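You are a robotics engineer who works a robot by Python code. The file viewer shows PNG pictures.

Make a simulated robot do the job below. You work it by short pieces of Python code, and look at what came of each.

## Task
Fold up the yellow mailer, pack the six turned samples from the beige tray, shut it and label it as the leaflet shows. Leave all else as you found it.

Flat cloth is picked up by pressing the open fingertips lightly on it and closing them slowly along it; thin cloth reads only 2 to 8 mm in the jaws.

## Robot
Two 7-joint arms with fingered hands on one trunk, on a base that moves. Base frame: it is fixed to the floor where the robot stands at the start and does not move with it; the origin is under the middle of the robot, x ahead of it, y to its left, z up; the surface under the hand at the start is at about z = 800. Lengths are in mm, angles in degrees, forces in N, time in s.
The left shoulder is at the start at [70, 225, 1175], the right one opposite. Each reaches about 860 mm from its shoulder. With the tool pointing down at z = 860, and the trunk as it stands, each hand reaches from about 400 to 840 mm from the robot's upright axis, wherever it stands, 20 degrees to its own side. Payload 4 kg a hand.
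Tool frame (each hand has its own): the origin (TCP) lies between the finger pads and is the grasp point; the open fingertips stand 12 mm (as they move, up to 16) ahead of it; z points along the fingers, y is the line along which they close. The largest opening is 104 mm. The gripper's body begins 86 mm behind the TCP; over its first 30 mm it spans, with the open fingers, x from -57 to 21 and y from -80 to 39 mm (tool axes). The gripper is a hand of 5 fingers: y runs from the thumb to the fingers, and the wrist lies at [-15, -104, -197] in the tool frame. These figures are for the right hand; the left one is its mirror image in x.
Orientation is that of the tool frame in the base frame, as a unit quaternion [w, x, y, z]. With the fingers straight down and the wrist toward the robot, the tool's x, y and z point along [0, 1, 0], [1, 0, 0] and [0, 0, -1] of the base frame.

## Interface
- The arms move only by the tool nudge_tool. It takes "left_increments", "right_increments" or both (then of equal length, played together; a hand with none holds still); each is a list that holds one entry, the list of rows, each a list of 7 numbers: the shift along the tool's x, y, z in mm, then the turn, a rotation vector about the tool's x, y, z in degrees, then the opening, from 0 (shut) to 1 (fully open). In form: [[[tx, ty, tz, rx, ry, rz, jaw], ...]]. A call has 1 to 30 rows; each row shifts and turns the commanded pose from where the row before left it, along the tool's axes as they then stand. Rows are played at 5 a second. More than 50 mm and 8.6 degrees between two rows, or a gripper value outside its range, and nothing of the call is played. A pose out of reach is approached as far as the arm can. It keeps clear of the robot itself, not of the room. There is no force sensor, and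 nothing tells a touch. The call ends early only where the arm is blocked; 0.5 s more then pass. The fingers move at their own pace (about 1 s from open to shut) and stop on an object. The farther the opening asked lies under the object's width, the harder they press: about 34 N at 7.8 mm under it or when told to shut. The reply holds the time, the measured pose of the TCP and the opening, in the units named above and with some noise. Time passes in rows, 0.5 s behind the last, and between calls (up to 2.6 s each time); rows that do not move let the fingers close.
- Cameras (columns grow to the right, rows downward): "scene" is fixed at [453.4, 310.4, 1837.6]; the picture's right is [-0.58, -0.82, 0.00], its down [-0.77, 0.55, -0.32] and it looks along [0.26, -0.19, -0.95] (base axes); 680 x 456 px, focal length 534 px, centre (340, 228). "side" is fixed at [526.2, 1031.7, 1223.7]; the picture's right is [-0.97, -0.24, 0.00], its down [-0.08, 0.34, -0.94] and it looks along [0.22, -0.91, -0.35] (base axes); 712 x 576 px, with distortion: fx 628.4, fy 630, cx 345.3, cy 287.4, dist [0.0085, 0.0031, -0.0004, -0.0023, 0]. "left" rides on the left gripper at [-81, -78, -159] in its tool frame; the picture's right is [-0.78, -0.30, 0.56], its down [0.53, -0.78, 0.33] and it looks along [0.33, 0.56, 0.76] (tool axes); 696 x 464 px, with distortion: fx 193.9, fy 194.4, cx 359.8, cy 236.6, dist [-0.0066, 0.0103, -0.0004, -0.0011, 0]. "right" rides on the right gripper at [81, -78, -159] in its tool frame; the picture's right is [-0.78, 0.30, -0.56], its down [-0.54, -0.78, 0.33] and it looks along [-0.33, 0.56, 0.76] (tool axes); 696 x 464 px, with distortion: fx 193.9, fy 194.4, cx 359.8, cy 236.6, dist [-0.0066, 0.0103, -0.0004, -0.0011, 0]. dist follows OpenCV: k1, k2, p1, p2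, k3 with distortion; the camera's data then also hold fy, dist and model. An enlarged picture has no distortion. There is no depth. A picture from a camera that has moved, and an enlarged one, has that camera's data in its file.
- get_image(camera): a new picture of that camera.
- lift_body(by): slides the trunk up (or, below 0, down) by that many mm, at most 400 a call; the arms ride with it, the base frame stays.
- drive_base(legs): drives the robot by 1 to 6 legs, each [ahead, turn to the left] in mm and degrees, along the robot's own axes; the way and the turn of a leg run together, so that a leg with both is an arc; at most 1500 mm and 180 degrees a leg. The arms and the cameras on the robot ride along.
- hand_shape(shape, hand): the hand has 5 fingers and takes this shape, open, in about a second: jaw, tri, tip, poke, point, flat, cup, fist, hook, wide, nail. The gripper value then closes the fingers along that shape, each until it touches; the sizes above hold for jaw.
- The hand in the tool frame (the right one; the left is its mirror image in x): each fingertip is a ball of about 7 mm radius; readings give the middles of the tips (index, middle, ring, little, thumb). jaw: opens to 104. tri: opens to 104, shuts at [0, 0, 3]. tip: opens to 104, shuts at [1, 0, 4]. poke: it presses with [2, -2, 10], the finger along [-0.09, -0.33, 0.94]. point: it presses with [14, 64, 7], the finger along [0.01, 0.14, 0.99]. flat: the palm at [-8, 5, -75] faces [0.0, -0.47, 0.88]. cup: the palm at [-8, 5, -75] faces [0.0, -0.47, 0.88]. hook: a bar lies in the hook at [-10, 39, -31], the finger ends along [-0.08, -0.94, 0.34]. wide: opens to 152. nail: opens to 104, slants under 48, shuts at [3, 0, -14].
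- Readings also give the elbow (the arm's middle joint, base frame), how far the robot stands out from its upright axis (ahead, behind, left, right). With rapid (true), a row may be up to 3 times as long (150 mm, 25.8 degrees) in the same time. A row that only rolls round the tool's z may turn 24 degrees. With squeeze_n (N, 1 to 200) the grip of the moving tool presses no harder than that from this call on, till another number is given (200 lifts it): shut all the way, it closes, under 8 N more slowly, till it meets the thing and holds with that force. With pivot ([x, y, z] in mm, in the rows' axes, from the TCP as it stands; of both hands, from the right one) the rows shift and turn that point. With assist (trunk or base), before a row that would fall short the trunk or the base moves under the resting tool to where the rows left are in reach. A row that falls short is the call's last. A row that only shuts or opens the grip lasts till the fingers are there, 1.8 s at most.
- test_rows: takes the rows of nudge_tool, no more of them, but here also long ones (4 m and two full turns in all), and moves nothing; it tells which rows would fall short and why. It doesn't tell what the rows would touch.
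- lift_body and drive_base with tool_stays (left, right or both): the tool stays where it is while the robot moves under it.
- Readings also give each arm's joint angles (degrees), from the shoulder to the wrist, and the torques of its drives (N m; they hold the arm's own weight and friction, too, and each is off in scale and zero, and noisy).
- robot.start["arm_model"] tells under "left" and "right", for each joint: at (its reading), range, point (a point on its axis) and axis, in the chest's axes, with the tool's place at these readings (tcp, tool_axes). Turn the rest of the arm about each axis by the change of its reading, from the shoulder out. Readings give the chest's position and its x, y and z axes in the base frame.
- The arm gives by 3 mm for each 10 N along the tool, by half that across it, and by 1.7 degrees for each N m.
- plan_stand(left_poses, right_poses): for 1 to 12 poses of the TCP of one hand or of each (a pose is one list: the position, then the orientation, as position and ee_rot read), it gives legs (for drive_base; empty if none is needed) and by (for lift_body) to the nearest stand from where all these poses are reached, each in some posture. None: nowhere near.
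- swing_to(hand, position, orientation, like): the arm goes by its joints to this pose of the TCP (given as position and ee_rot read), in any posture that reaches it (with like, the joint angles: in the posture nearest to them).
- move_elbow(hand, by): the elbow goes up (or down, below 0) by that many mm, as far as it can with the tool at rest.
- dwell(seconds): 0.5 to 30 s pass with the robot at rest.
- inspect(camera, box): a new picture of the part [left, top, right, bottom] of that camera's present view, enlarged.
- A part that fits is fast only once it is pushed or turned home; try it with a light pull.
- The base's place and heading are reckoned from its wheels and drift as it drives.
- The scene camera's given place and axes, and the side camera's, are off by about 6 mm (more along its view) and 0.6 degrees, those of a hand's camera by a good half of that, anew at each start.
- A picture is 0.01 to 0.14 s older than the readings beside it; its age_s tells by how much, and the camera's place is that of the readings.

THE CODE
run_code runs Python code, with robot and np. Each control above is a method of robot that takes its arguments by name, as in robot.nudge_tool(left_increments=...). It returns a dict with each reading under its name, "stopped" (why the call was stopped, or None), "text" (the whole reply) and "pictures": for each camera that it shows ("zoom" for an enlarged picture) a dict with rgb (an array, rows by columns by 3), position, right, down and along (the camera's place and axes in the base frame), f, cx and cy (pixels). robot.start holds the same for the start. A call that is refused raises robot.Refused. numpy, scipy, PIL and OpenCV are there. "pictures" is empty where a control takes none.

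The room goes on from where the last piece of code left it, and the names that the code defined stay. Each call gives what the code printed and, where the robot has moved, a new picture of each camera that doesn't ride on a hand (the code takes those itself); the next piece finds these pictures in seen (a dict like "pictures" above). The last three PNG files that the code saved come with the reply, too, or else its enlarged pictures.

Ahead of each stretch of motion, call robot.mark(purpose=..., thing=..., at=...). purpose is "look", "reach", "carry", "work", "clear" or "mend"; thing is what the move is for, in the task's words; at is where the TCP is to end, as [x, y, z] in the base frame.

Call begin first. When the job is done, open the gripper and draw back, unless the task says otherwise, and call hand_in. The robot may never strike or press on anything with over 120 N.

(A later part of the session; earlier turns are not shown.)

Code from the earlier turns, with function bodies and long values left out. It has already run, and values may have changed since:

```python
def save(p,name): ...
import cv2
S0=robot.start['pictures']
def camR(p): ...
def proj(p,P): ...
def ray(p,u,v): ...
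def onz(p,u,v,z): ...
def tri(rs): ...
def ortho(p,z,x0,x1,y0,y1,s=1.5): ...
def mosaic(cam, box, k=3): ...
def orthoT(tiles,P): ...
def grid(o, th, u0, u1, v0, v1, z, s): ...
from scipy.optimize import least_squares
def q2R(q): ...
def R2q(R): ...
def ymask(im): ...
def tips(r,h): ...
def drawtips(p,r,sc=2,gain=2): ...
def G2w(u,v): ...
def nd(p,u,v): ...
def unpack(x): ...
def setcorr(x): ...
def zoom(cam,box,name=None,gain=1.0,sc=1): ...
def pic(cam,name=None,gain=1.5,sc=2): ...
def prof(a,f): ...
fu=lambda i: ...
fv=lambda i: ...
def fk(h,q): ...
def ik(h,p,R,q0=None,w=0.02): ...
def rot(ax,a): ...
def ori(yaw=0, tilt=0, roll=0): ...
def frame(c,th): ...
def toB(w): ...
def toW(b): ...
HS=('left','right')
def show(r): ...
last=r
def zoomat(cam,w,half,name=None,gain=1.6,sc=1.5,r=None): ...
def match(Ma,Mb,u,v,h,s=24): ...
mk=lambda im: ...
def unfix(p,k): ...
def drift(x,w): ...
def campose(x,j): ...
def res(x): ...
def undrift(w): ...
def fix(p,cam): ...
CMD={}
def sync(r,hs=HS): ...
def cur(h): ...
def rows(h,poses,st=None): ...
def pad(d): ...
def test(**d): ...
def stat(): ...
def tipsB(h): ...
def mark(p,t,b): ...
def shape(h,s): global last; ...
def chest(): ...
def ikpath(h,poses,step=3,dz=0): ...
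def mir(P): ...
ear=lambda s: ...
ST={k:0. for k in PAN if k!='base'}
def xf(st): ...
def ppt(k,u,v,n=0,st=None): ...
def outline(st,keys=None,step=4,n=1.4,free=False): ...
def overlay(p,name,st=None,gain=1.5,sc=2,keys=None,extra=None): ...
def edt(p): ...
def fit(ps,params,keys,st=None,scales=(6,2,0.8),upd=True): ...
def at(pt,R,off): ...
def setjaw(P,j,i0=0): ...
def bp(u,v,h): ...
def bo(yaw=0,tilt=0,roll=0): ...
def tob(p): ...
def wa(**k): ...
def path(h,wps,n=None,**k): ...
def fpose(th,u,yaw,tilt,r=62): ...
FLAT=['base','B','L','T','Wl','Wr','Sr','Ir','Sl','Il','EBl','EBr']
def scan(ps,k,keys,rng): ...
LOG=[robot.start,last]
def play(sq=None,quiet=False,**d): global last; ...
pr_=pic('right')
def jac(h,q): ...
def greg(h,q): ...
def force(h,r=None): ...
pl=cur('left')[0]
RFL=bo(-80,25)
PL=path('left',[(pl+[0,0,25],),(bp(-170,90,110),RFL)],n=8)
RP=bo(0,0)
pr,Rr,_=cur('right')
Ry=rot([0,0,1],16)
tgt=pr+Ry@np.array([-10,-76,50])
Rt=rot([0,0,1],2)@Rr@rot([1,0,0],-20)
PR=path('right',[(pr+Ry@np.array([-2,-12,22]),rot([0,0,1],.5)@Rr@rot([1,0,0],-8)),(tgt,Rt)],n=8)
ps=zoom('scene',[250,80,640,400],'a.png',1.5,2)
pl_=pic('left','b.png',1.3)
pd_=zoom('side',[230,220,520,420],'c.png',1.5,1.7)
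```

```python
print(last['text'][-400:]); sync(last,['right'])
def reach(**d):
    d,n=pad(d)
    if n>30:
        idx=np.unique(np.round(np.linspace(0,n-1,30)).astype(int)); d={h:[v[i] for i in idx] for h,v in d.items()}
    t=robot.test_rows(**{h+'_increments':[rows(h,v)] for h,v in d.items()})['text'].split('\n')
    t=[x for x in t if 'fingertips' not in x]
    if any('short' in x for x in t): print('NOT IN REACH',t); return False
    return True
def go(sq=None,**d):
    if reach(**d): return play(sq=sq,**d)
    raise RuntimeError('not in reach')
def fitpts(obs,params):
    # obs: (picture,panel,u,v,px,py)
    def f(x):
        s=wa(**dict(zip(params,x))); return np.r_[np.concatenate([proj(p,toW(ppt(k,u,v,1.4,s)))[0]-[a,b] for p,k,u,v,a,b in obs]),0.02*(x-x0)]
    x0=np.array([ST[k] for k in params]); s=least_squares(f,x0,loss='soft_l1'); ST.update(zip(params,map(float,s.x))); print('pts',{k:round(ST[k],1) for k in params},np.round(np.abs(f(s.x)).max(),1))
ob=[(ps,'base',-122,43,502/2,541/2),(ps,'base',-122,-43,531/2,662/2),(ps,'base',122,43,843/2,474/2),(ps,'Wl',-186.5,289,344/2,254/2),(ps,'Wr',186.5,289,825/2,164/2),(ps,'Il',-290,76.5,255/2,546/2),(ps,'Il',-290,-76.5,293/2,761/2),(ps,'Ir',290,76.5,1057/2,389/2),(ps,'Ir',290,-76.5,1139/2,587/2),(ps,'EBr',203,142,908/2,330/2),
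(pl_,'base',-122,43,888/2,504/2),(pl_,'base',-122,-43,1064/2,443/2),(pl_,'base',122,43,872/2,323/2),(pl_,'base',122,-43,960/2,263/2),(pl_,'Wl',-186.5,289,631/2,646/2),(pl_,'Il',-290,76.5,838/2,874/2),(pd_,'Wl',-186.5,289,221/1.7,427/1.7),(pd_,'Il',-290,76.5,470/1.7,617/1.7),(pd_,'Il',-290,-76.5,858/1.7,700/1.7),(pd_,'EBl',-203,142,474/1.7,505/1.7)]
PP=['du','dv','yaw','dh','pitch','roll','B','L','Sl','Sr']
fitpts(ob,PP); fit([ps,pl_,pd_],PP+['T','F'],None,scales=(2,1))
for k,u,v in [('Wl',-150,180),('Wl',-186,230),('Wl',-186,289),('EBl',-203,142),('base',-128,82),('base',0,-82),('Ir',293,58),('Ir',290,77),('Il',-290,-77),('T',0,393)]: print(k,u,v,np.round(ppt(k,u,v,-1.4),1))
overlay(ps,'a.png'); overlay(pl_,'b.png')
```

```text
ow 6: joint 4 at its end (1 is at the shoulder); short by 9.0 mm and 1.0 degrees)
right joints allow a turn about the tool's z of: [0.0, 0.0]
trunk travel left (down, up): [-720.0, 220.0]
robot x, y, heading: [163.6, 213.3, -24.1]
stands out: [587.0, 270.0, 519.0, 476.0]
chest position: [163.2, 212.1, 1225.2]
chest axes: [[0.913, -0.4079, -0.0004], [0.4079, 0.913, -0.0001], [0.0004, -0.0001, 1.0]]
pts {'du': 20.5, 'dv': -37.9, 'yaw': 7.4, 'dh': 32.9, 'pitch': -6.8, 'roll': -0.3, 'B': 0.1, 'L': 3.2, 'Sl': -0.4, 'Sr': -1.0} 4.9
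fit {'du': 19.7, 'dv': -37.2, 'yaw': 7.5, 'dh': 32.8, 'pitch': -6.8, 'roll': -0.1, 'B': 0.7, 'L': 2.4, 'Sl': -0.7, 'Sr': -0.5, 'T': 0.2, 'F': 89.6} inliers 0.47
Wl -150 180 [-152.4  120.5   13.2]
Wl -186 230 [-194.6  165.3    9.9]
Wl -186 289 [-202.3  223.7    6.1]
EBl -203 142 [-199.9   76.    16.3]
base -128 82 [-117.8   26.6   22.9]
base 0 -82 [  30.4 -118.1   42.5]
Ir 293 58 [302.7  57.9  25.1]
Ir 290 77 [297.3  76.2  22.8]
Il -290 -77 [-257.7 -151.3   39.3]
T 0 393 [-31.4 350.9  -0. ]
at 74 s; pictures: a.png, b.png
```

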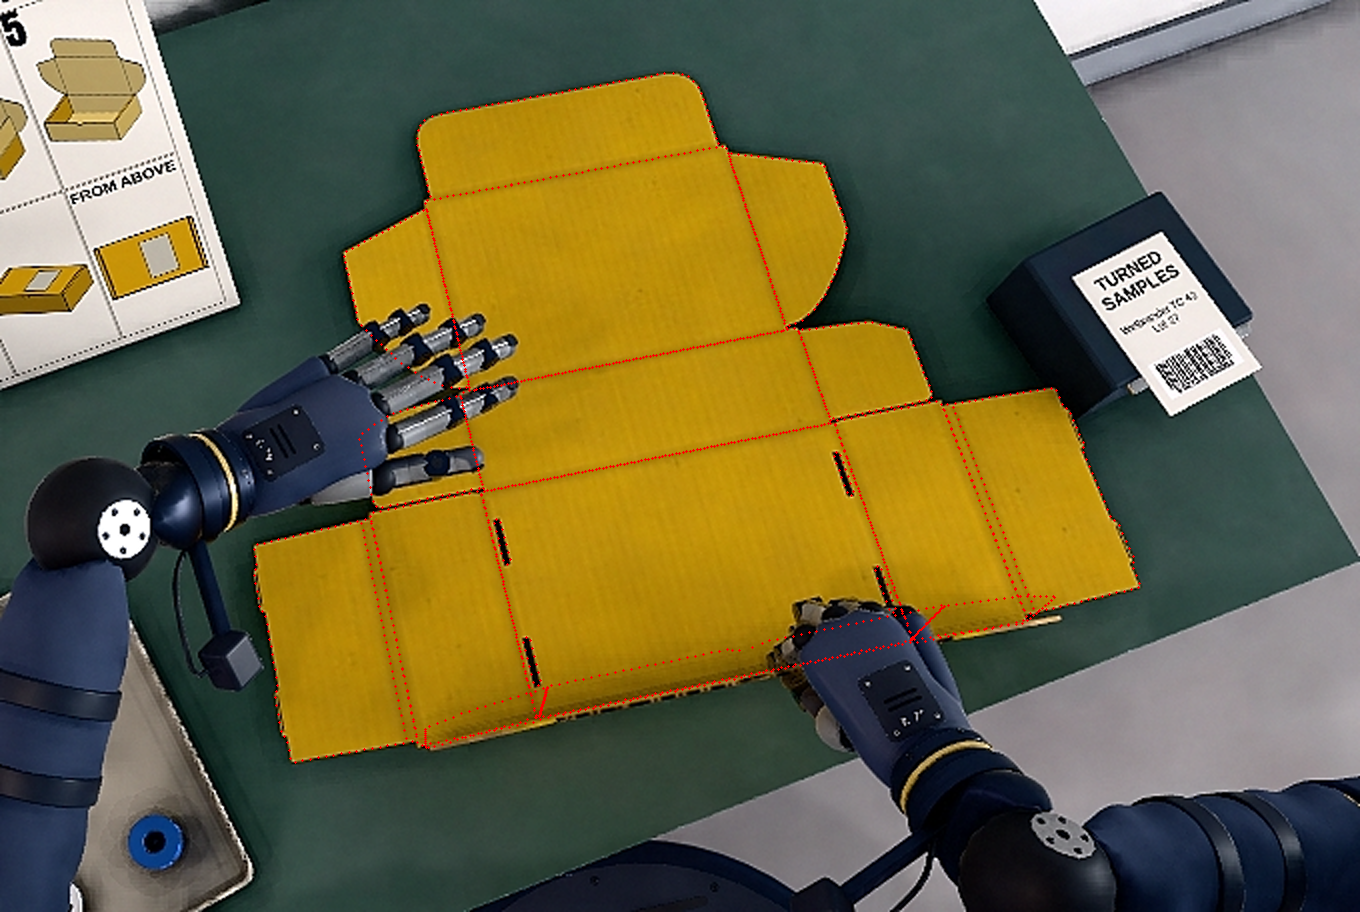

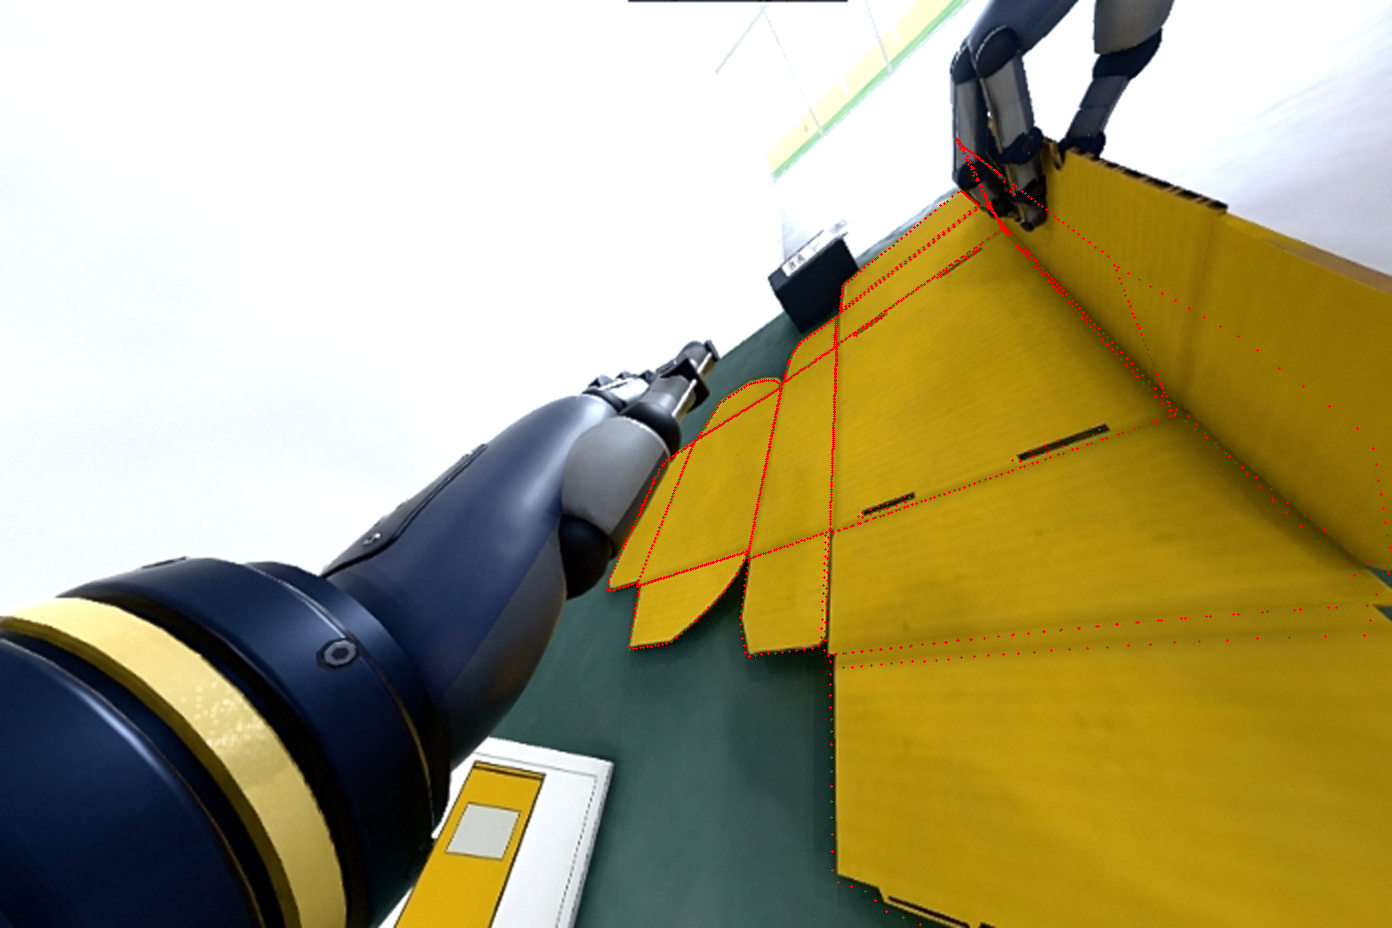

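```python
sc=fix(S0['scene'],'scene'); sd=fix(S0['side'],'side')
LF=[toB(tri([ray(sc,*a),ray(sd,*b)])[0]) for a,b in [((287,187),(259,325)),((245,53),(180,158)),((91,256),(32,468))]]; print(np.round(LF))
nl=np.cross(LF[2]-LF[0],LF[1]-LF[0]); nl/=np.linalg.norm(nl); nl*=np.sign(nl[2]); print(nl)
FT_=np.array(last['left_fingertips']); oT=FT_[4]; oM=FT_[1]
HP=np.vstack([FT_,[[45,8,-78],[35,-40,-108],[15,-104,-197],[-81,-78,-159],[-25,-25,-100]]]); HRad=np.array([8,8,8,8,9,12,16,48,24,19])
for nm,R_,pt in [('pre',ori(-68,14),(-205,150,11)),('in',ori(-75,14),(-70,176,11))]:
    p=at(pt,R_,oM); Q=p+HP@R_.T; print(nm); print(np.c_[np.round(Q),np.round((Q-LF[0])@nl-HRad),np.round([tob(q) for q in Q])])
    for dz in (0,55): ikpath('left',[(p,R_,1)],dz=dz)
```

```text
[[-282.  189.    6.]
 [-321.  329.  266.]
 [-683.   65.    3.]]
[ 0.25390079 -0.83437917  0.4892298 ]
pre
[[-209.  125.    8.   65. -205.  190.    8.]
 [-205.  150.   11.   46. -198.  215.   11.]
 [-222.  166.   14.   30. -213.  233.   14.]
 [-253.  178.   19.   15. -242.  249.   19.]
 [-237.   82.   26.  102. -239.  151.   26.]
 [-319.  140.   44.   37. -313.  220.   44.]
 [-365.  111.   61.   55. -362.  197.   61.]
 [-435.   61.  132.   81. -438.  157.  132.]
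 [-367.  -15.  101.  171. -381.   73.  101.]
 [-327.   62.   57.  101. -331.  143.   57.]]
0 [ 41  28 -30  43  94 -73 -93] 0.1 elb [-368. -231.  216.]
0 [  48   20  -28   17   93  -73 -110] 0.2 elb [-330. -189.  284.]
in
[[ -77.  151.    8.   76.  -71.  199.    8.]
 [ -70.  176.   11.   59.  -61.  223.   11.]
 [ -85.  194.   14.   42.  -73.  243.   14.]
 [-114.  210.   19.   24. -101.  262.   19.]
 [-110.  112.   26.  109. -109.  165.   26.]
 [-184.  180.   44.   38. -174.  242.   44.]
 [-234.  157.   61.   50. -226.  225.   61.]
 [-309.  116.  132.   68. -306.  195.  132.]
 [-251.   32.  101.  161. -260.  104.  101.]
 [-202.  103.   57.   98. -202.  168.   57.]]
0 [ 47  14 -34  37  87 -71 -91] 0.1 elb [-297. -183.  217.]
0 [  54    5  -29    8   87  -67 -111] 4.3 elb [-253. -146.  301.]
at 74 s; pictures: none, as the robot has not moved
```

```python
pr,Rr,_=cur('right'); print(pr)
PR=path('right',[((46,-134,108),ori(17,28))],n=6)
RLF=ori(-72,16)
PL=path('left',[(at((-200,135,110),RLF,oM),RLF)],n=6)
mark('carry','yellow mailer, lifted by its front wall',(46,-134,108))
go(left=PL,right=PR)
ps=zoom('scene',[250,80,640,400]); pl_=pic('left'); pd_=zoom('side',[230,220,520,420])
ST.update(du=5,dv=-45,dh=55,pitch=-7,yaw=6,F=60)
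fit([ps],['du','dv','yaw','dh'],FLAT,scales=(15,5,2))
fit([ps,pl_,pd_],PP+['T'],FLAT,scales=(6,2,1)); scan([ps,pl_],'F',['F','EFl','EFr'],np.arange(40,100,1.))
for k,u,v in [('Wl',-150,180),('Wl',-186,230),('Wl',-186,289),('EBl',-203,142),('base',-128,82),('base',0,-82),('Ir',293,58),('Ir',290,77),('Il',-290,-77),('T',0,393)]: print(k,u,v,np.round(ppt(k,u,v,-1.4),1))
overlay(ps,'a.png'); overlay(pl_,'b.png'); overlay(pd_,'c.png',sc=1.6)
```

```text
[  63.39147307 -119.75535347   86.3       ]
NOT IN REACH ["right hand would fall short: row 2, 3, 4, 5, 6 (row 2: the arm would meet the robot's body; short by 6.0 mm and 3.0 degrees; the last pose is in reach with the trunk moved by 50.0 mm; with assist the robot looks for a place from which the rows are in reach)"]
Traceback (most recent call last):
  File "code47", line 7, in <module>
    go(left=PL,right=PR)
    ~~^^^^^^^^^^^^^^^^^^
  File "code45", line 13, in go
    raise RuntimeError('not in reach')
RuntimeError: not in reach
at 74 s; pictures: scene, side
```

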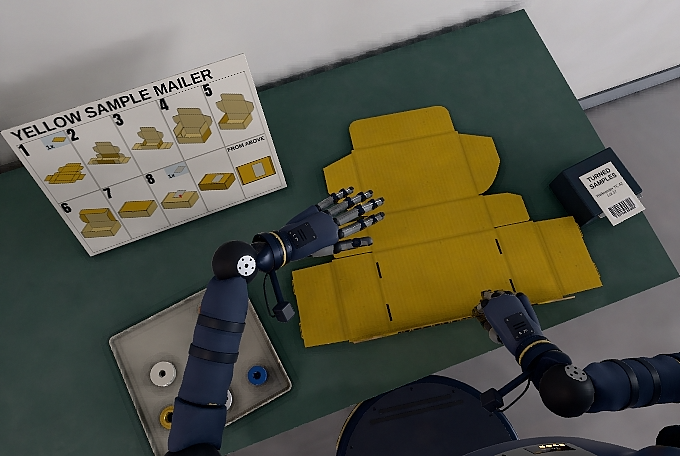

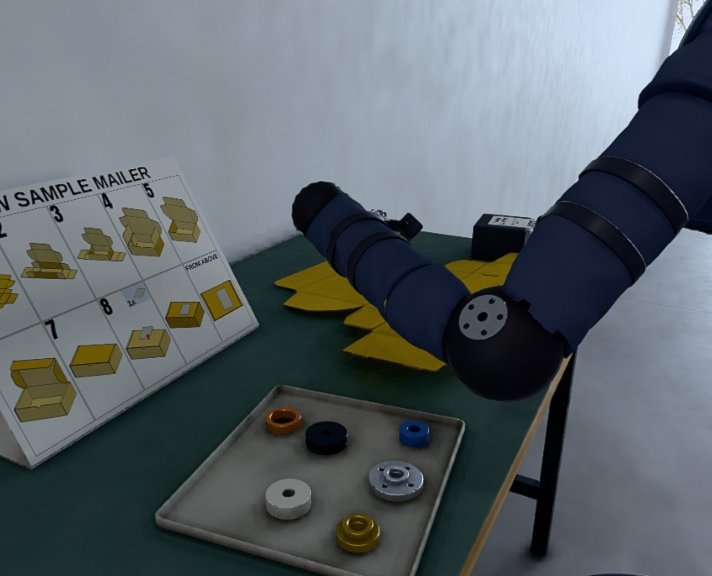

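```python
def lift(by,stay=None):
    global last
    z0=last['chest position'][2]
    last=robot.lift_body(by=by,**({'tool_stays':stay} if stay else {})); LOG.append({k:v for k,v in last.items() if k!='pictures'})
    if last['stopped']: print('STOPPED',last['stopped'])
    for h in HS:
        if stay not in (h,'both'): CMD[h][0]=CMD[h][0]+[0,0,by]
    stat()
for R_,pt in [(ori(-70,18),(-100,178,11)),(ori(-70,18),(-85,185,11))]:
    ikpath('left',[(at(pt,R_,oM),R_,1)],dz=40)
lift(40)
def look3(): 
    global ps,pl_,pd_,pr_
    ps=zoom('scene',[250,80,640,400]); pl_=pic('left'); pr_=pic('right'); pd_=zoom('side',[230,190,560,430])
look3(); ST.update(dh=65,pitch=-12,dv=-40,L=4)
fit([ps,pl_,pd_],PP+['T'],FLAT,scales=(12,6,2,1)); scan([ps,pl_],'F',['F','EFl','EFr'],np.arange(40,100,1.))
for k,u,v in [('Wl',-150,180),('Wl',-186,230),('Wl',-186,289),('EBl',-203,142),('base',-128,82),('base',0,-82),('Ir',293,58),('Ir',290,77),('Il',-290,-77),('T',0,393)]: print(k,u,v,np.round(ppt(k,u,v,-1.4),1))
overlay(ps,'a.png'); overlay(pl_,'b.png'); overlay(pd_,'c.png',sc=1.6)
```

```text
0 [  48   11  -29   20   92  -68 -106] 0.2 elb [-285. -174.  261.]
0 [  50    9  -29   15   92  -67 -107] 0.3 elb [-271. -163.  269.]
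t 75.4 chest z 1262.1
left [-181.    28.6  151. ] err [ 1.4 -1.8  1. ] rot [ 0.  -0.1  0.3] w 0.3 q [ 22  42 -24  99  95 -60 -56] elb [-421. -338.  236.]
   tips [[-11.0, 92.7, -20.2], [11.2, 106.1, -19.9], [32.3, 97.6, -24.7], [55.3, 75.0, -36.3], [-40.3, 56.3, -47.6]]
right [  63.8 -118.8  125.9] err [ 0.4  0.9 -0.4] rot [-0.3 -0.  -0.1] w 0.0 q [ 15  36 -72 144 -23 -92  64] elb [ 420. -254.  195.]
   tips [[6.3, 5.3, 5.5], [-11.4, 2.7, 3.3], [-27.8, 0.4, -0.1], [-41.9, 1.8, -12.7], [1.2, -7.2, 1.9]]
fit {'du': 20.1, 'dv': -38.4, 'yaw': 7.5, 'dh': 65.3, 'pitch': -11.2, 'roll': -0.4, 'B': 0.6, 'L': 2.2, 'Sl': -0.5, 'Sr': -1.0, 'T': -0.3} inliers 0.59
scan F 70.0 0.77 median 0.37
Wl -150 180 [-151.7  117.    31. ]
Wl -186 230 [-193.9  161.2   23.4]
Wl -186 289 [-201.5  219.1   14.7]
EBl -203 142 [-199.3   72.8   36.9]
base -128 82 [-117.3   24.2   48.5]
base 0 -82 [  30.6 -118.4   81.3]
Ir 293 58 [303.1  55.9  53.3]
Ir 290 77 [297.7  74.   49.6]
Il -290 -77 [-257.4 -152.1   77.1]
T 0 393 [-3.060e+01  3.456e+02  3.000e-01]
at 75 s; pictures: scene, side, a.png, b.png, c.png
```

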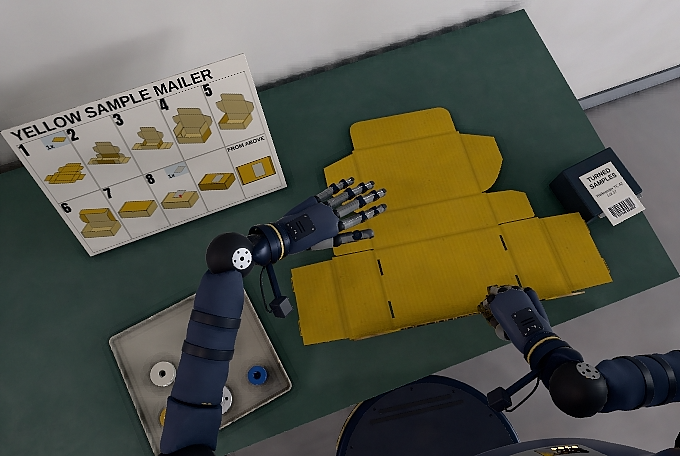

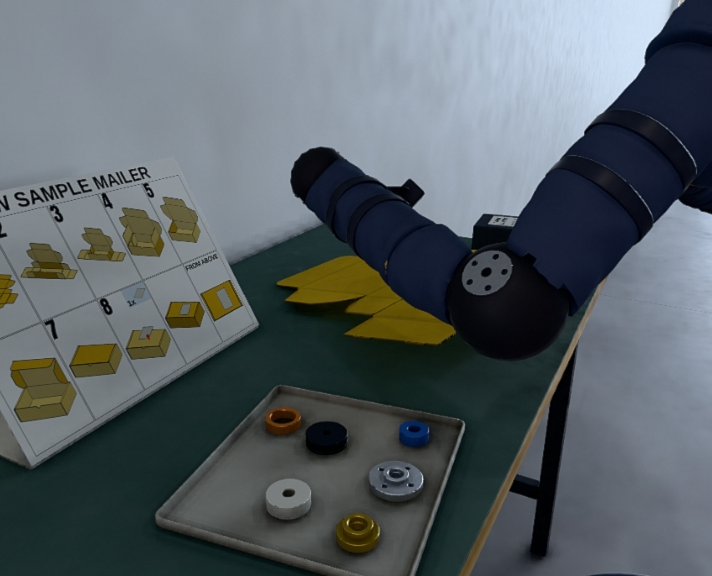

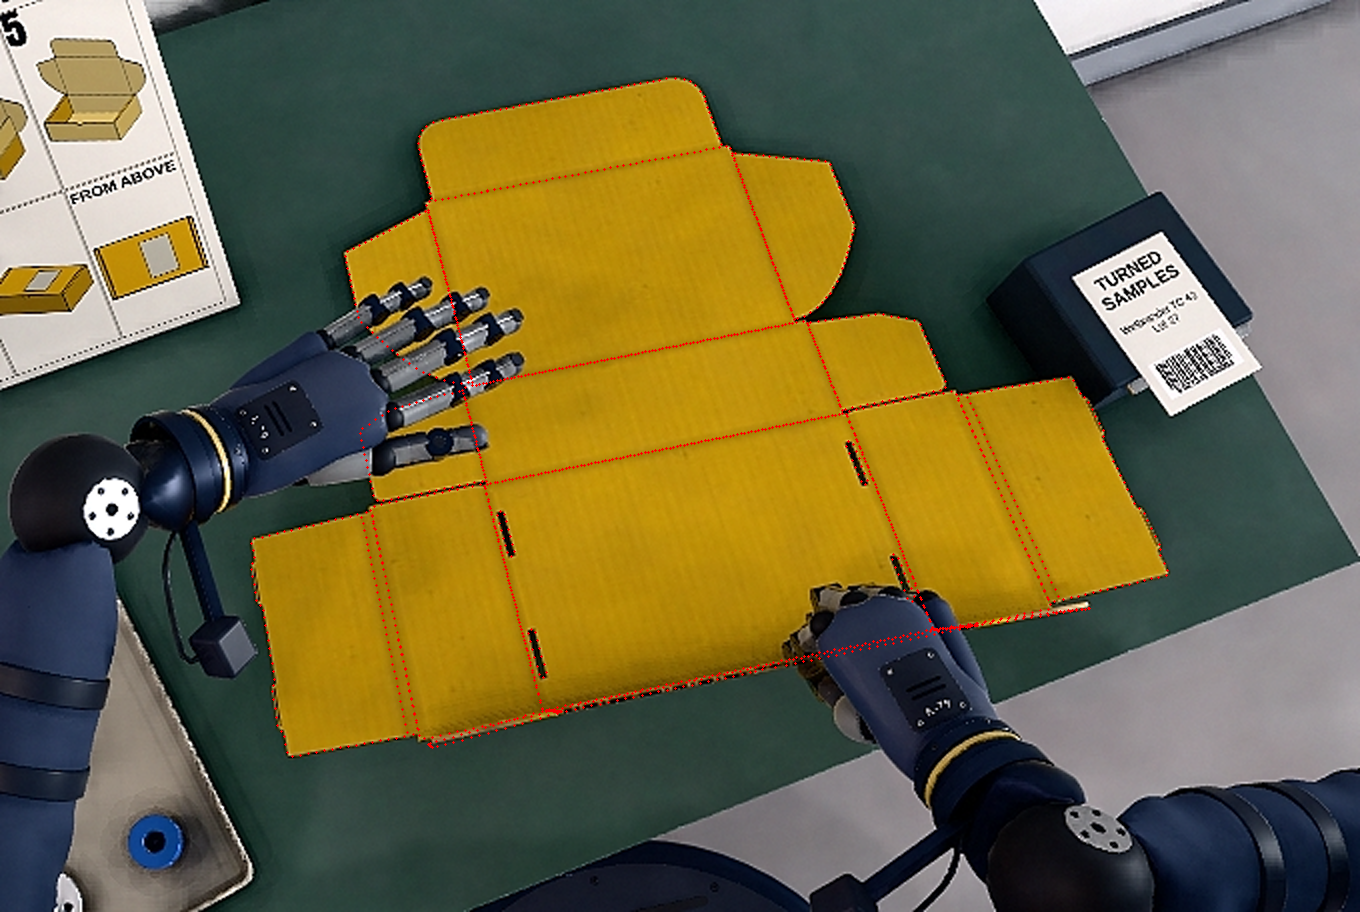

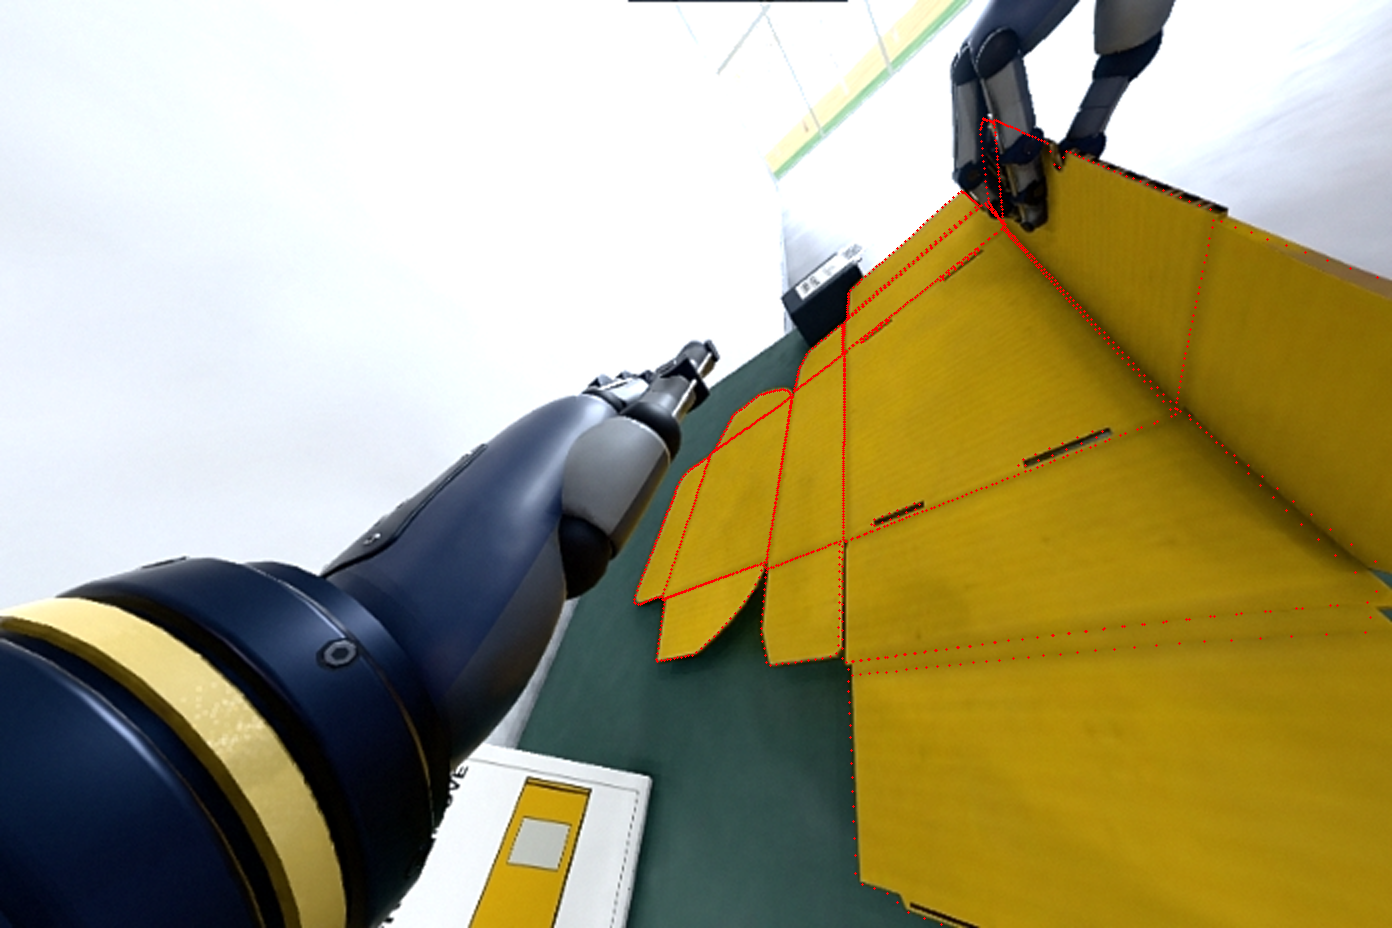

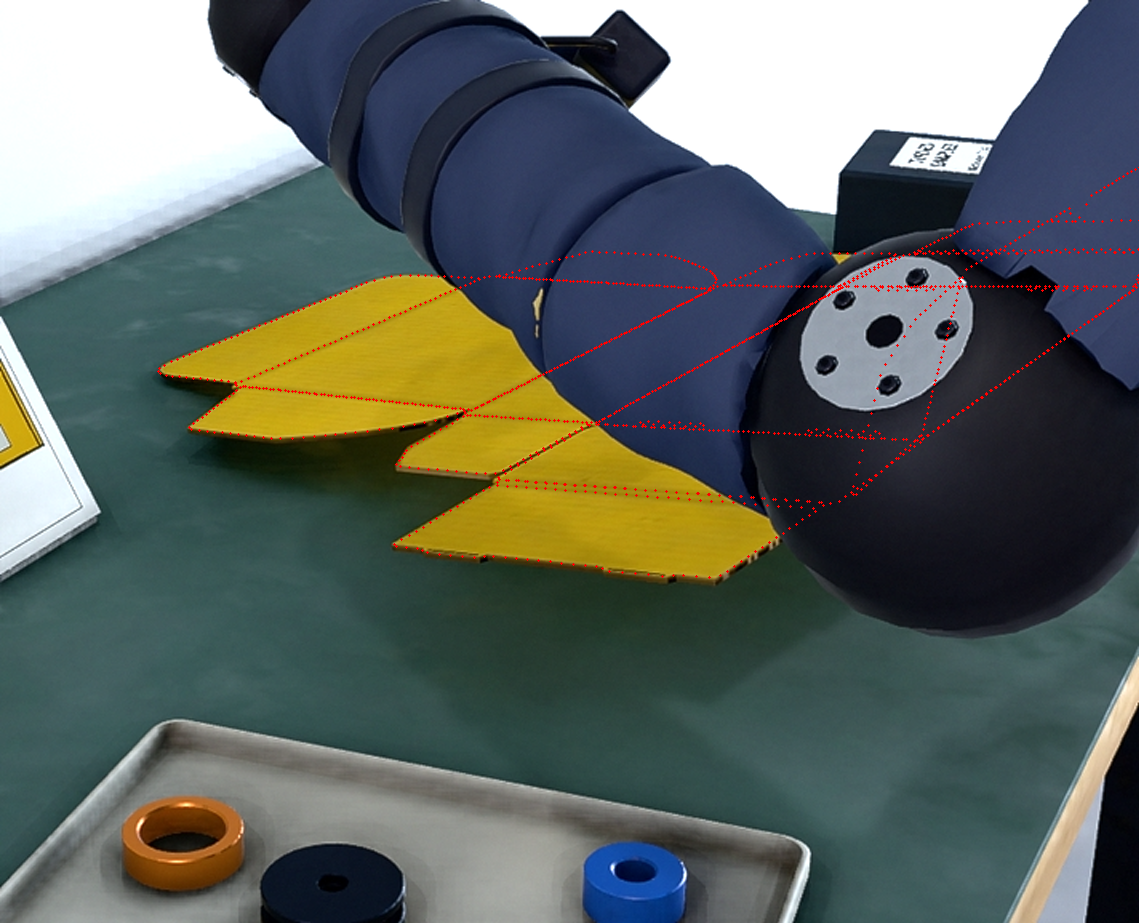

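```python
FT_=np.array(last['left_fingertips']); oT=FT_[4]; oM=FT_[1]; HP[:5]=FT_
RLF=ori(-70,18)
mark('reach','rear wall and lid of the yellow mailer',at((-95,180,15),RLF,oM))
PL=path('left',[(at((-185,135,130),RLF,oM),RLF),(at((-212,148,50),RLF,oM),),(at((-210,150,15),RLF,oM),),(at((-160,162,14.5),RLF,oM),),(at((-95,180,15),RLF,oM),)],v=28)
for p,R_,_ in PL: Q=p+HP@R_.T; print(np.round(Q[[1,3,4,8]]).astype(int).tolist(),np.round(((Q-LF[0])@nl-HRad).min()))
go(left=PL); print(np.round(tipsB('left'),1))
look3(); fit([ps,pr_,pd_],PP+['Wl'],FLAT,scales=(8,3,1))
overlay(ps,'a.png'); save(cv2.resize(pl_['rgb'],None,fx=2,fy=2),'b.png'); overlay(pd_,'c.png',sc=1.6)
```

```text
[[-119, 87, 207], [-170, 112, 209], [-148, 16, 212], [-282, -93, 258]] 184.0
[[-138, 102, 193], [-188, 128, 196], [-169, 32, 199], [-304, -74, 250]] 160.0
[[-155, 115, 177], [-204, 142, 181], [-187, 46, 184], [-324, -57, 239]] 136.0
[[-169, 125, 158], [-218, 153, 163], [-203, 57, 167], [-340, -42, 226]] 115.0
[[-181, 133, 138], [-229, 162, 144], [-216, 65, 149], [-354, -30, 212]] 95.0
[[-192, 138, 118], [-239, 168, 124], [-227, 71, 129], [-365, -23, 193]] 78.0
[[-203, 143, 93], [-250, 173, 99], [-238, 75, 104], [-376, -18, 169]] 59.0
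[[-210, 146, 67], [-258, 176, 73], [-245, 79, 78], [-384, -15, 142]] 42.0
[[-212, 149, 39], [-259, 178, 45], [-247, 81, 50], [-385, -13, 115]] 26.0
[[-210, 150, 15], [-258, 180, 21], [-245, 83, 26], [-383, -11, 90]] 13.0
[[-189, 155, 15], [-237, 185, 21], [-224, 88, 26], [-363, -6, 90]] 14.0
[[-158, 162, 15], [-206, 192, 20], [-193, 95, 25], [-332, 1, 90]] 16.0
[[-133, 169, 15], [-181, 199, 21], [-168, 102, 26], [-306, 8, 90]] 17.0
[[-108, 176, 15], [-155, 206, 21], [-143, 109, 26], [-281, 15, 90]] 17.0
[[-95, 180, 15], [-143, 210, 21], [-130, 112, 26], [-268, 19, 90]] 17.0
NOT IN REACH ['left hand would fall short: row 10 (row 10: the arm is stretched; short by 6.0 mm and 0.0 degrees; another posture of the arm reaches the last pose; with assist the robot looks for a place from which the rows are in reach)']
Traceback (most recent call last):
  File "code49", line 7, in <module>
    go(left=PL); print(np.round(tipsB('left'),1))
    ~~^^^^^^^^^
  File "code45", line 13, in go
    raise RuntimeError('not in reach')
RuntimeError: not in reach
at 75 s; pictures: scene, side
```

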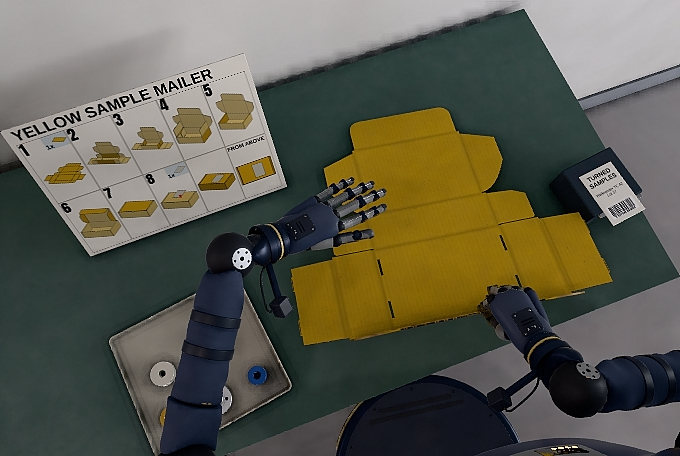

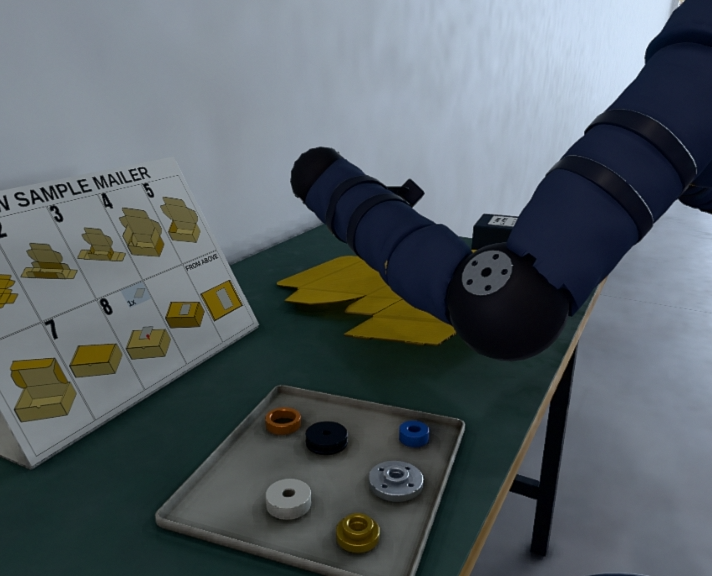

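```python
RLF=ori(-65,16); RLF2=ori(-70,18)
PL=path('left',[(at((-183,133,130),RLF,oM),RLF),(at((-208,143,50),RLF,oM),),(at((-206,146,15.5),RLF,oM),),(at((-160,161,15),RLF,oM),),(at((-100,178,15),RLF2,oM),RLF2)],v=28)
for p,R_,_ in PL[7:]: Q=p+HP@R_.T; print(np.round(Q[[0,1,3,4,8]]).astype(int).tolist(),np.round(((Q-LF[0])@nl-HRad).min()))
go(left=PL); print(np.round(tipsB('left'),1))
look3(); fit([ps,pr_,pd_],PP+['Wl'],FLAT,scales=(8,3,1))
overlay(ps,'a.png'); save(cv2.resize(pl_['rgb'],None,fx=2,fy=2),'b.png'); overlay(pd_,'c.png',sc=1.6)
```

```text
[[-210, 117, 49], [-208, 143, 52], [-258, 168, 59], [-237, 73, 65], [-364, -32, 135]] 41.0
[[-209, 119, 17], [-207, 145, 20], [-257, 170, 28], [-235, 75, 33], [-363, -30, 103]] 24.0
[[-198, 124, 12], [-196, 150, 15], [-246, 175, 22], [-224, 80, 28], [-352, -25, 98]] 21.0
[[-167, 134, 12], [-164, 159, 15], [-214, 185, 22], [-193, 89, 28], [-321, -15, 98]] 20.0
[[-141, 141, 12], [-138, 166, 15], [-187, 193, 22], [-169, 97, 28], [-301, -4, 96]] 20.0
[[-117, 149, 12], [-113, 174, 15], [-161, 203, 22], [-146, 106, 27], [-282, 10, 92]] 19.0
[[-104, 153, 11], [-100, 178, 15], [-148, 208, 21], [-135, 110, 26], [-273, 17, 90]] 18.0
t 78.7 chest z 1264.9
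left [-187.1  130.3  -34.9] err [-1.9 -4.7  1.8] rot [0.1 0.3 0.3] w 0.3 q [  44   14  -31   29   93  -67 -100] elb [-299. -192.  249.]
   tips [[-11.0, 92.7, -20.2], [10.0, 104.8, -18.0], [32.6, 96.2, -23.8], [55.3, 75.0, -36.3], [-40.3, 56.3, -47.6]]
right [  63.7 -119.1  126. ] err [ 0.3  0.7 -0.3] rot [-0.2  0.   0.3] w 0.0 q [ 14  37 -73 144 -23 -91  65] elb [ 419. -257.  199.]
   tips [[6.0, 6.3, 4.6], [-11.7, 2.0, 3.5], [-26.1, -2.1, -2.3], [-41.9, 1.8, -12.7], [1.2, -7.2, 1.9]]
[[-106.3  148.4   12.6]
 [-102.1  172.3   14.3]
 [-119.3  190.    17.3]
 [-149.7  203.    22.8]
 [-136.4  105.9   27.5]]
fit {'du': 31.1, 'dv': -31.7, 'yaw': -0.4, 'dh': 68.4, 'pitch': -8.3, 'roll': -0.3, 'B': -22.2, 'L': 34.6, 'Sl': 0.4, 'Sr': -1.1, 'Wl': -42.3} inliers 0.41
at 79 s; pictures: scene, side, a.png, b.png, c.png
```

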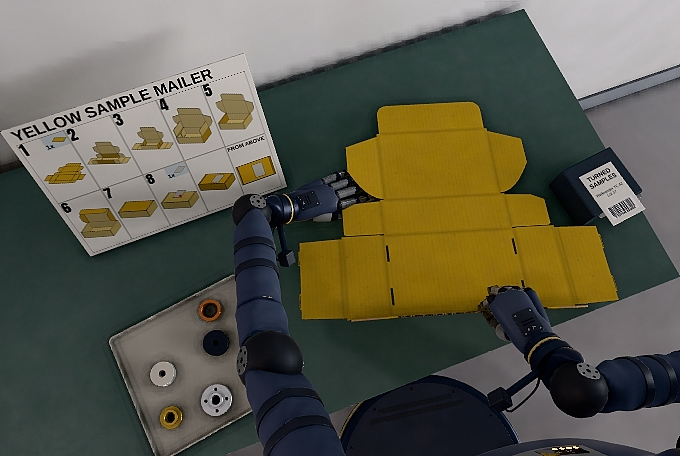

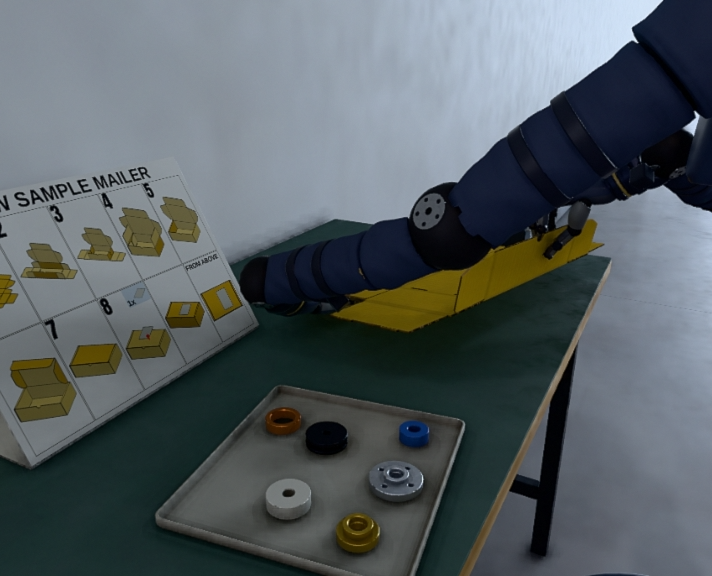

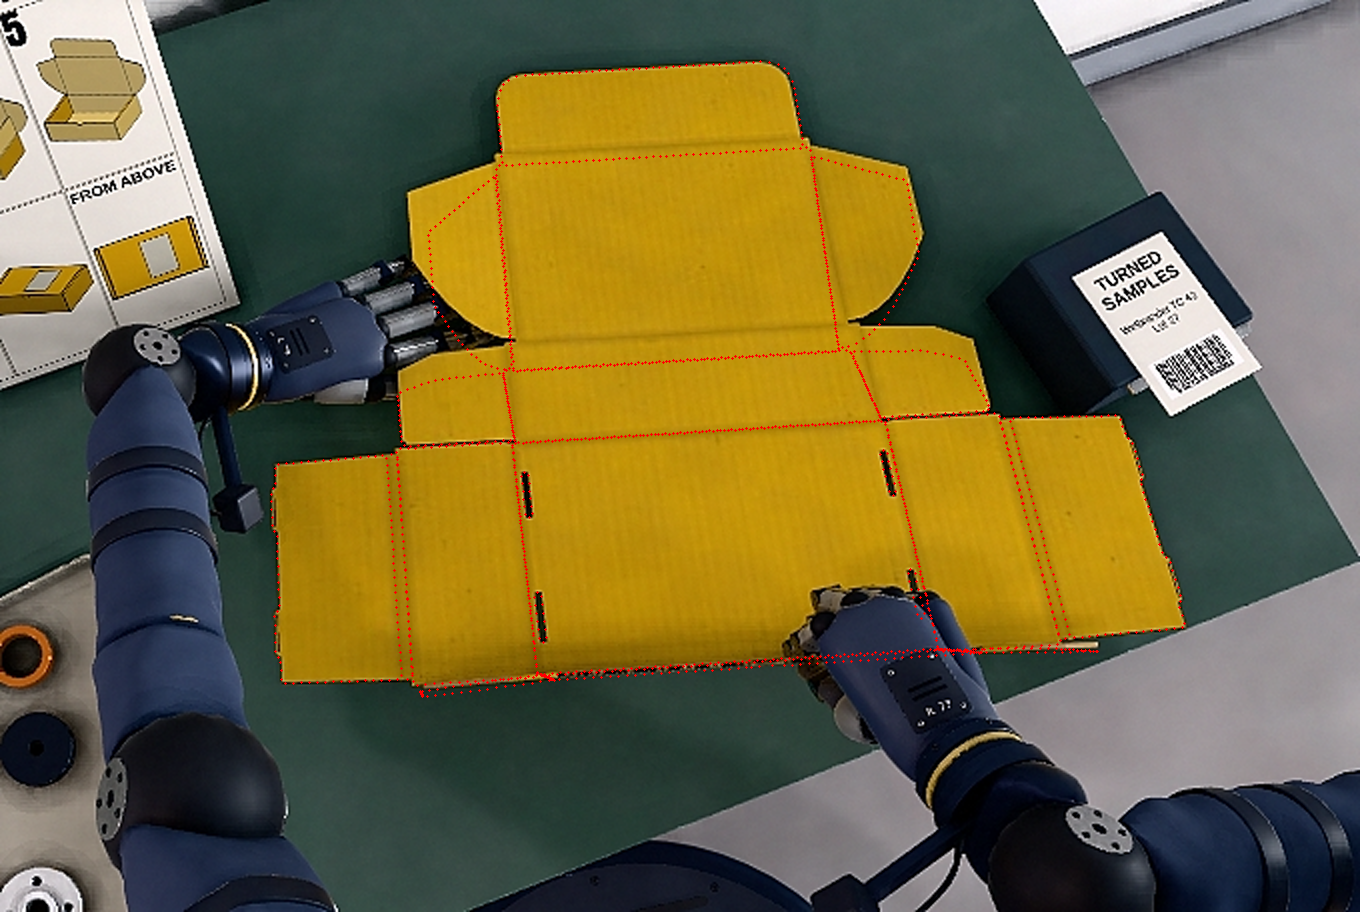

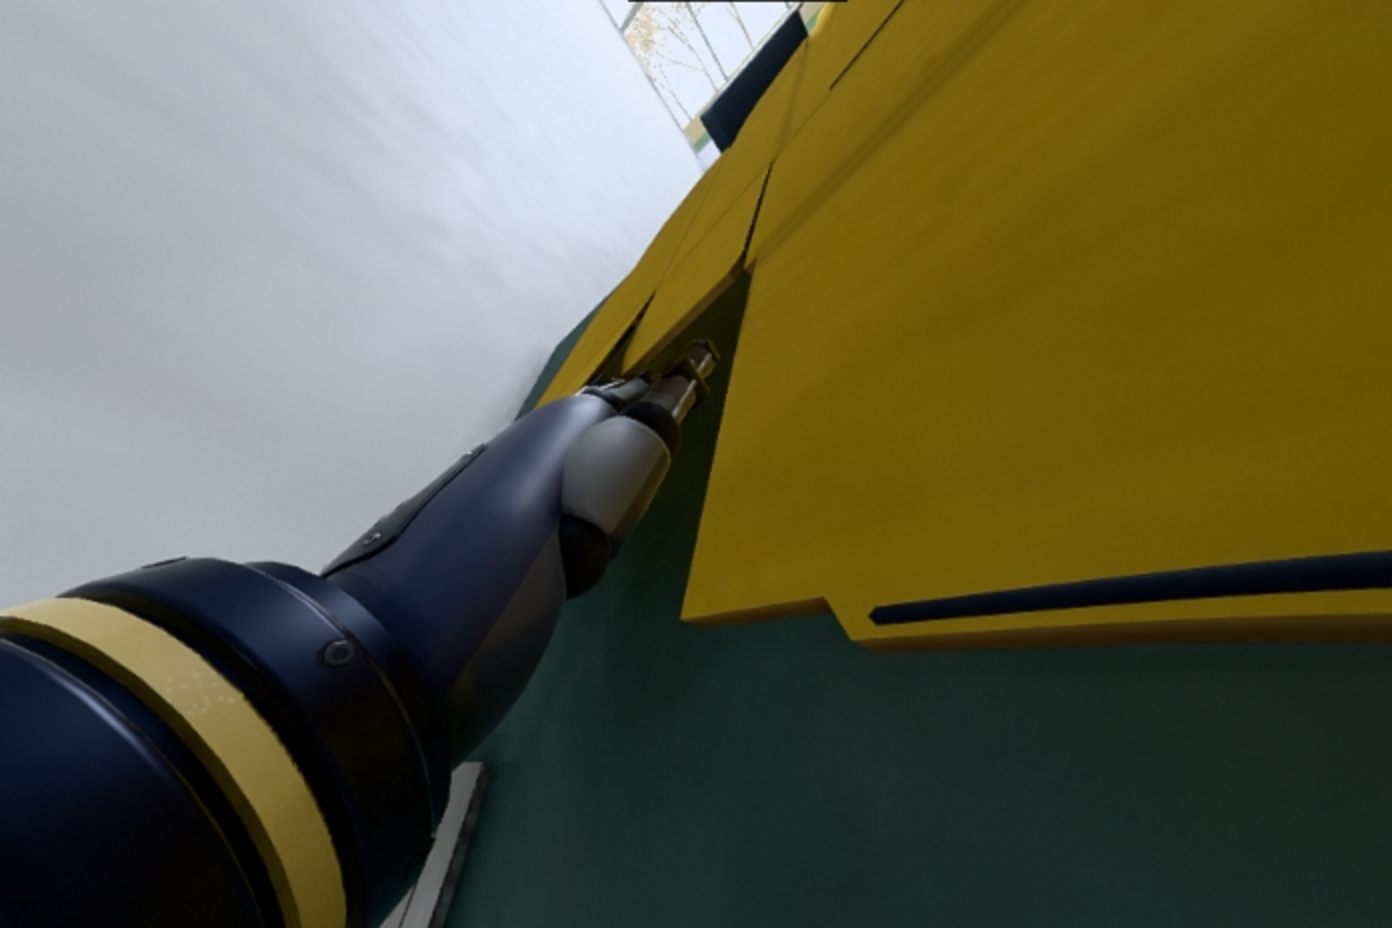

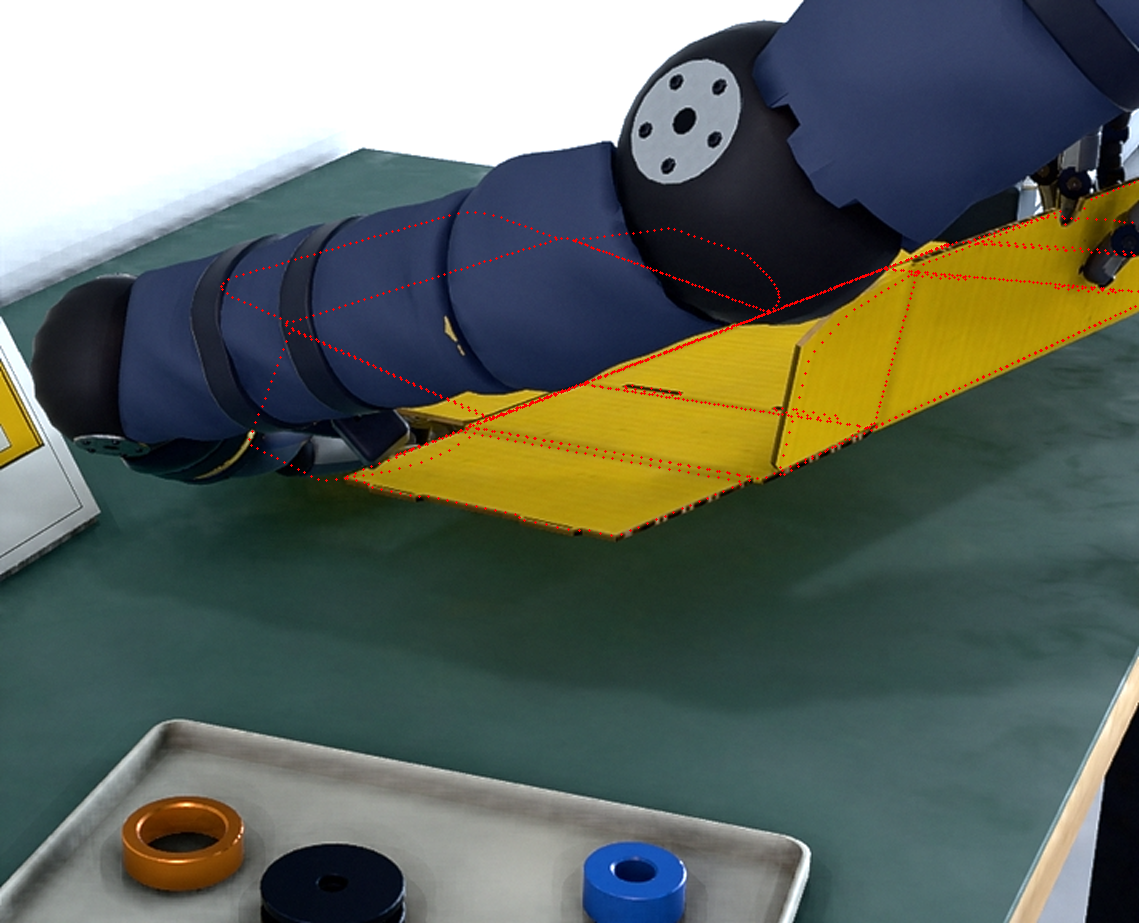

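```python
mark('carry','yellow mailer, set down with the lid on the left hand',(50,-128,44))
lift(-45,'left')
PR=path('right',[((52,-127,62),ori(14,6)),((50,-128,44),ori(11,0))],n=5)
go(right=PR); print(np.round(tipsB('left'),1),force('right'))
look3(); ST.update(du=16,dv=-46,yaw=2,dh=0,pitch=0,roll=0,B=15,L=0,Wl=5,Sl=0,Sr=0,F=90)
BASE=['base','Sr','Ir','Sl','Il']
fit([ps],['du','dv','yaw'],BASE,scales=(15,5,2,1))
scan([ps,pr_],'B',['B','L','T','Wr','EBr'],np.arange(0,50,1.)); fit([ps,pr_,pd_],['du','dv','yaw','pitch','dh','B','L','T','Wl','EBl','F'],None,scales=(3,1))
overlay(ps,'a.png'); overlay(pl_,'b.png'); overlay(pr_,'c.png')
```

```text
t 80.2 chest z 1222.7
left [-187.1  130.6  -34.7] err [-1.8 -4.4  2. ] rot [0.1 0.3 0.3] w 0.3 q [ 42  20 -33  45  92 -67 -89] elb [-325. -212.  202.]
   tips [[-11.0, 92.7, -20.2], [9.6, 103.0, -16.5], [32.3, 96.6, -23.2], [55.3, 75.0, -36.3], [-40.3, 56.3, -47.6]]
right [  63.4 -118.5   80.7] err [ 0.   1.3 -0.6] rot [-0.1  0.3  0.2] w 0.0 q [ 14  37 -72 144 -24 -90  65] elb [ 422. -260.  157.]
   tips [[6.0, 6.3, 4.6], [-10.7, 1.9, 3.1], [-26.1, -2.1, -2.3], [-41.9, 1.8, -12.7], [1.2, -7.2, 1.9]]
t 81.7 chest z 1218.9
left [-187.5  130.5  -35.1] err [-2.2 -4.6  1.6] rot [0.2 0.3 0.4] w 0.3 q [ 42  20 -33  45  92 -67 -88] elb [-327. -211.  196.]
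   tips [[-10.7, 93.4, -21.3], [9.6, 103.0, -16.5], [32.5, 98.5, -24.3], [55.3, 75.0, -36.3], [-40.3, 56.3, -47.6]]
right [  50.5 -125.3   46.1] err [0.5 2.7 2.1] rot [0.2 0.1 0.4] w 0.0 q [  15   28  -66  137   -9 -101   64] elb [ 373. -252.  132.]
   tips [[5.7, 4.5, 4.9], [-11.1, 2.0, 3.5], [-27.1, -0.5, -1.8], [-41.9, 1.8, -12.7], [0.7, -7.8, 3.4]]
[[-106.3  148.9   13.6]
 [-103.5  171.6   12.1]
 [-117.7  190.7   18.3]
 [-150.   203.    22.7]
 [-136.7  106.    27.2]] [ 0.6 -2.3 -4.8]
fit {'du': 22.5, 'dv': -42.0, 'yaw': -2.0} inliers 0.46
scan B 12.0 0.56 median 0.18
fit {'du': 21.8, 'dv': -45.3, 'yaw': -2.6, 'pitch': 7.0, 'dh': 10.1, 'B': 0.7, 'L': 0.4, 'T': 0.1, 'Wl': 2.8, 'EBl': -1.9, 'F': 97.2} inliers 0.5
at 82 s; pictures: scene, side, a.png, b.png, c.png
```

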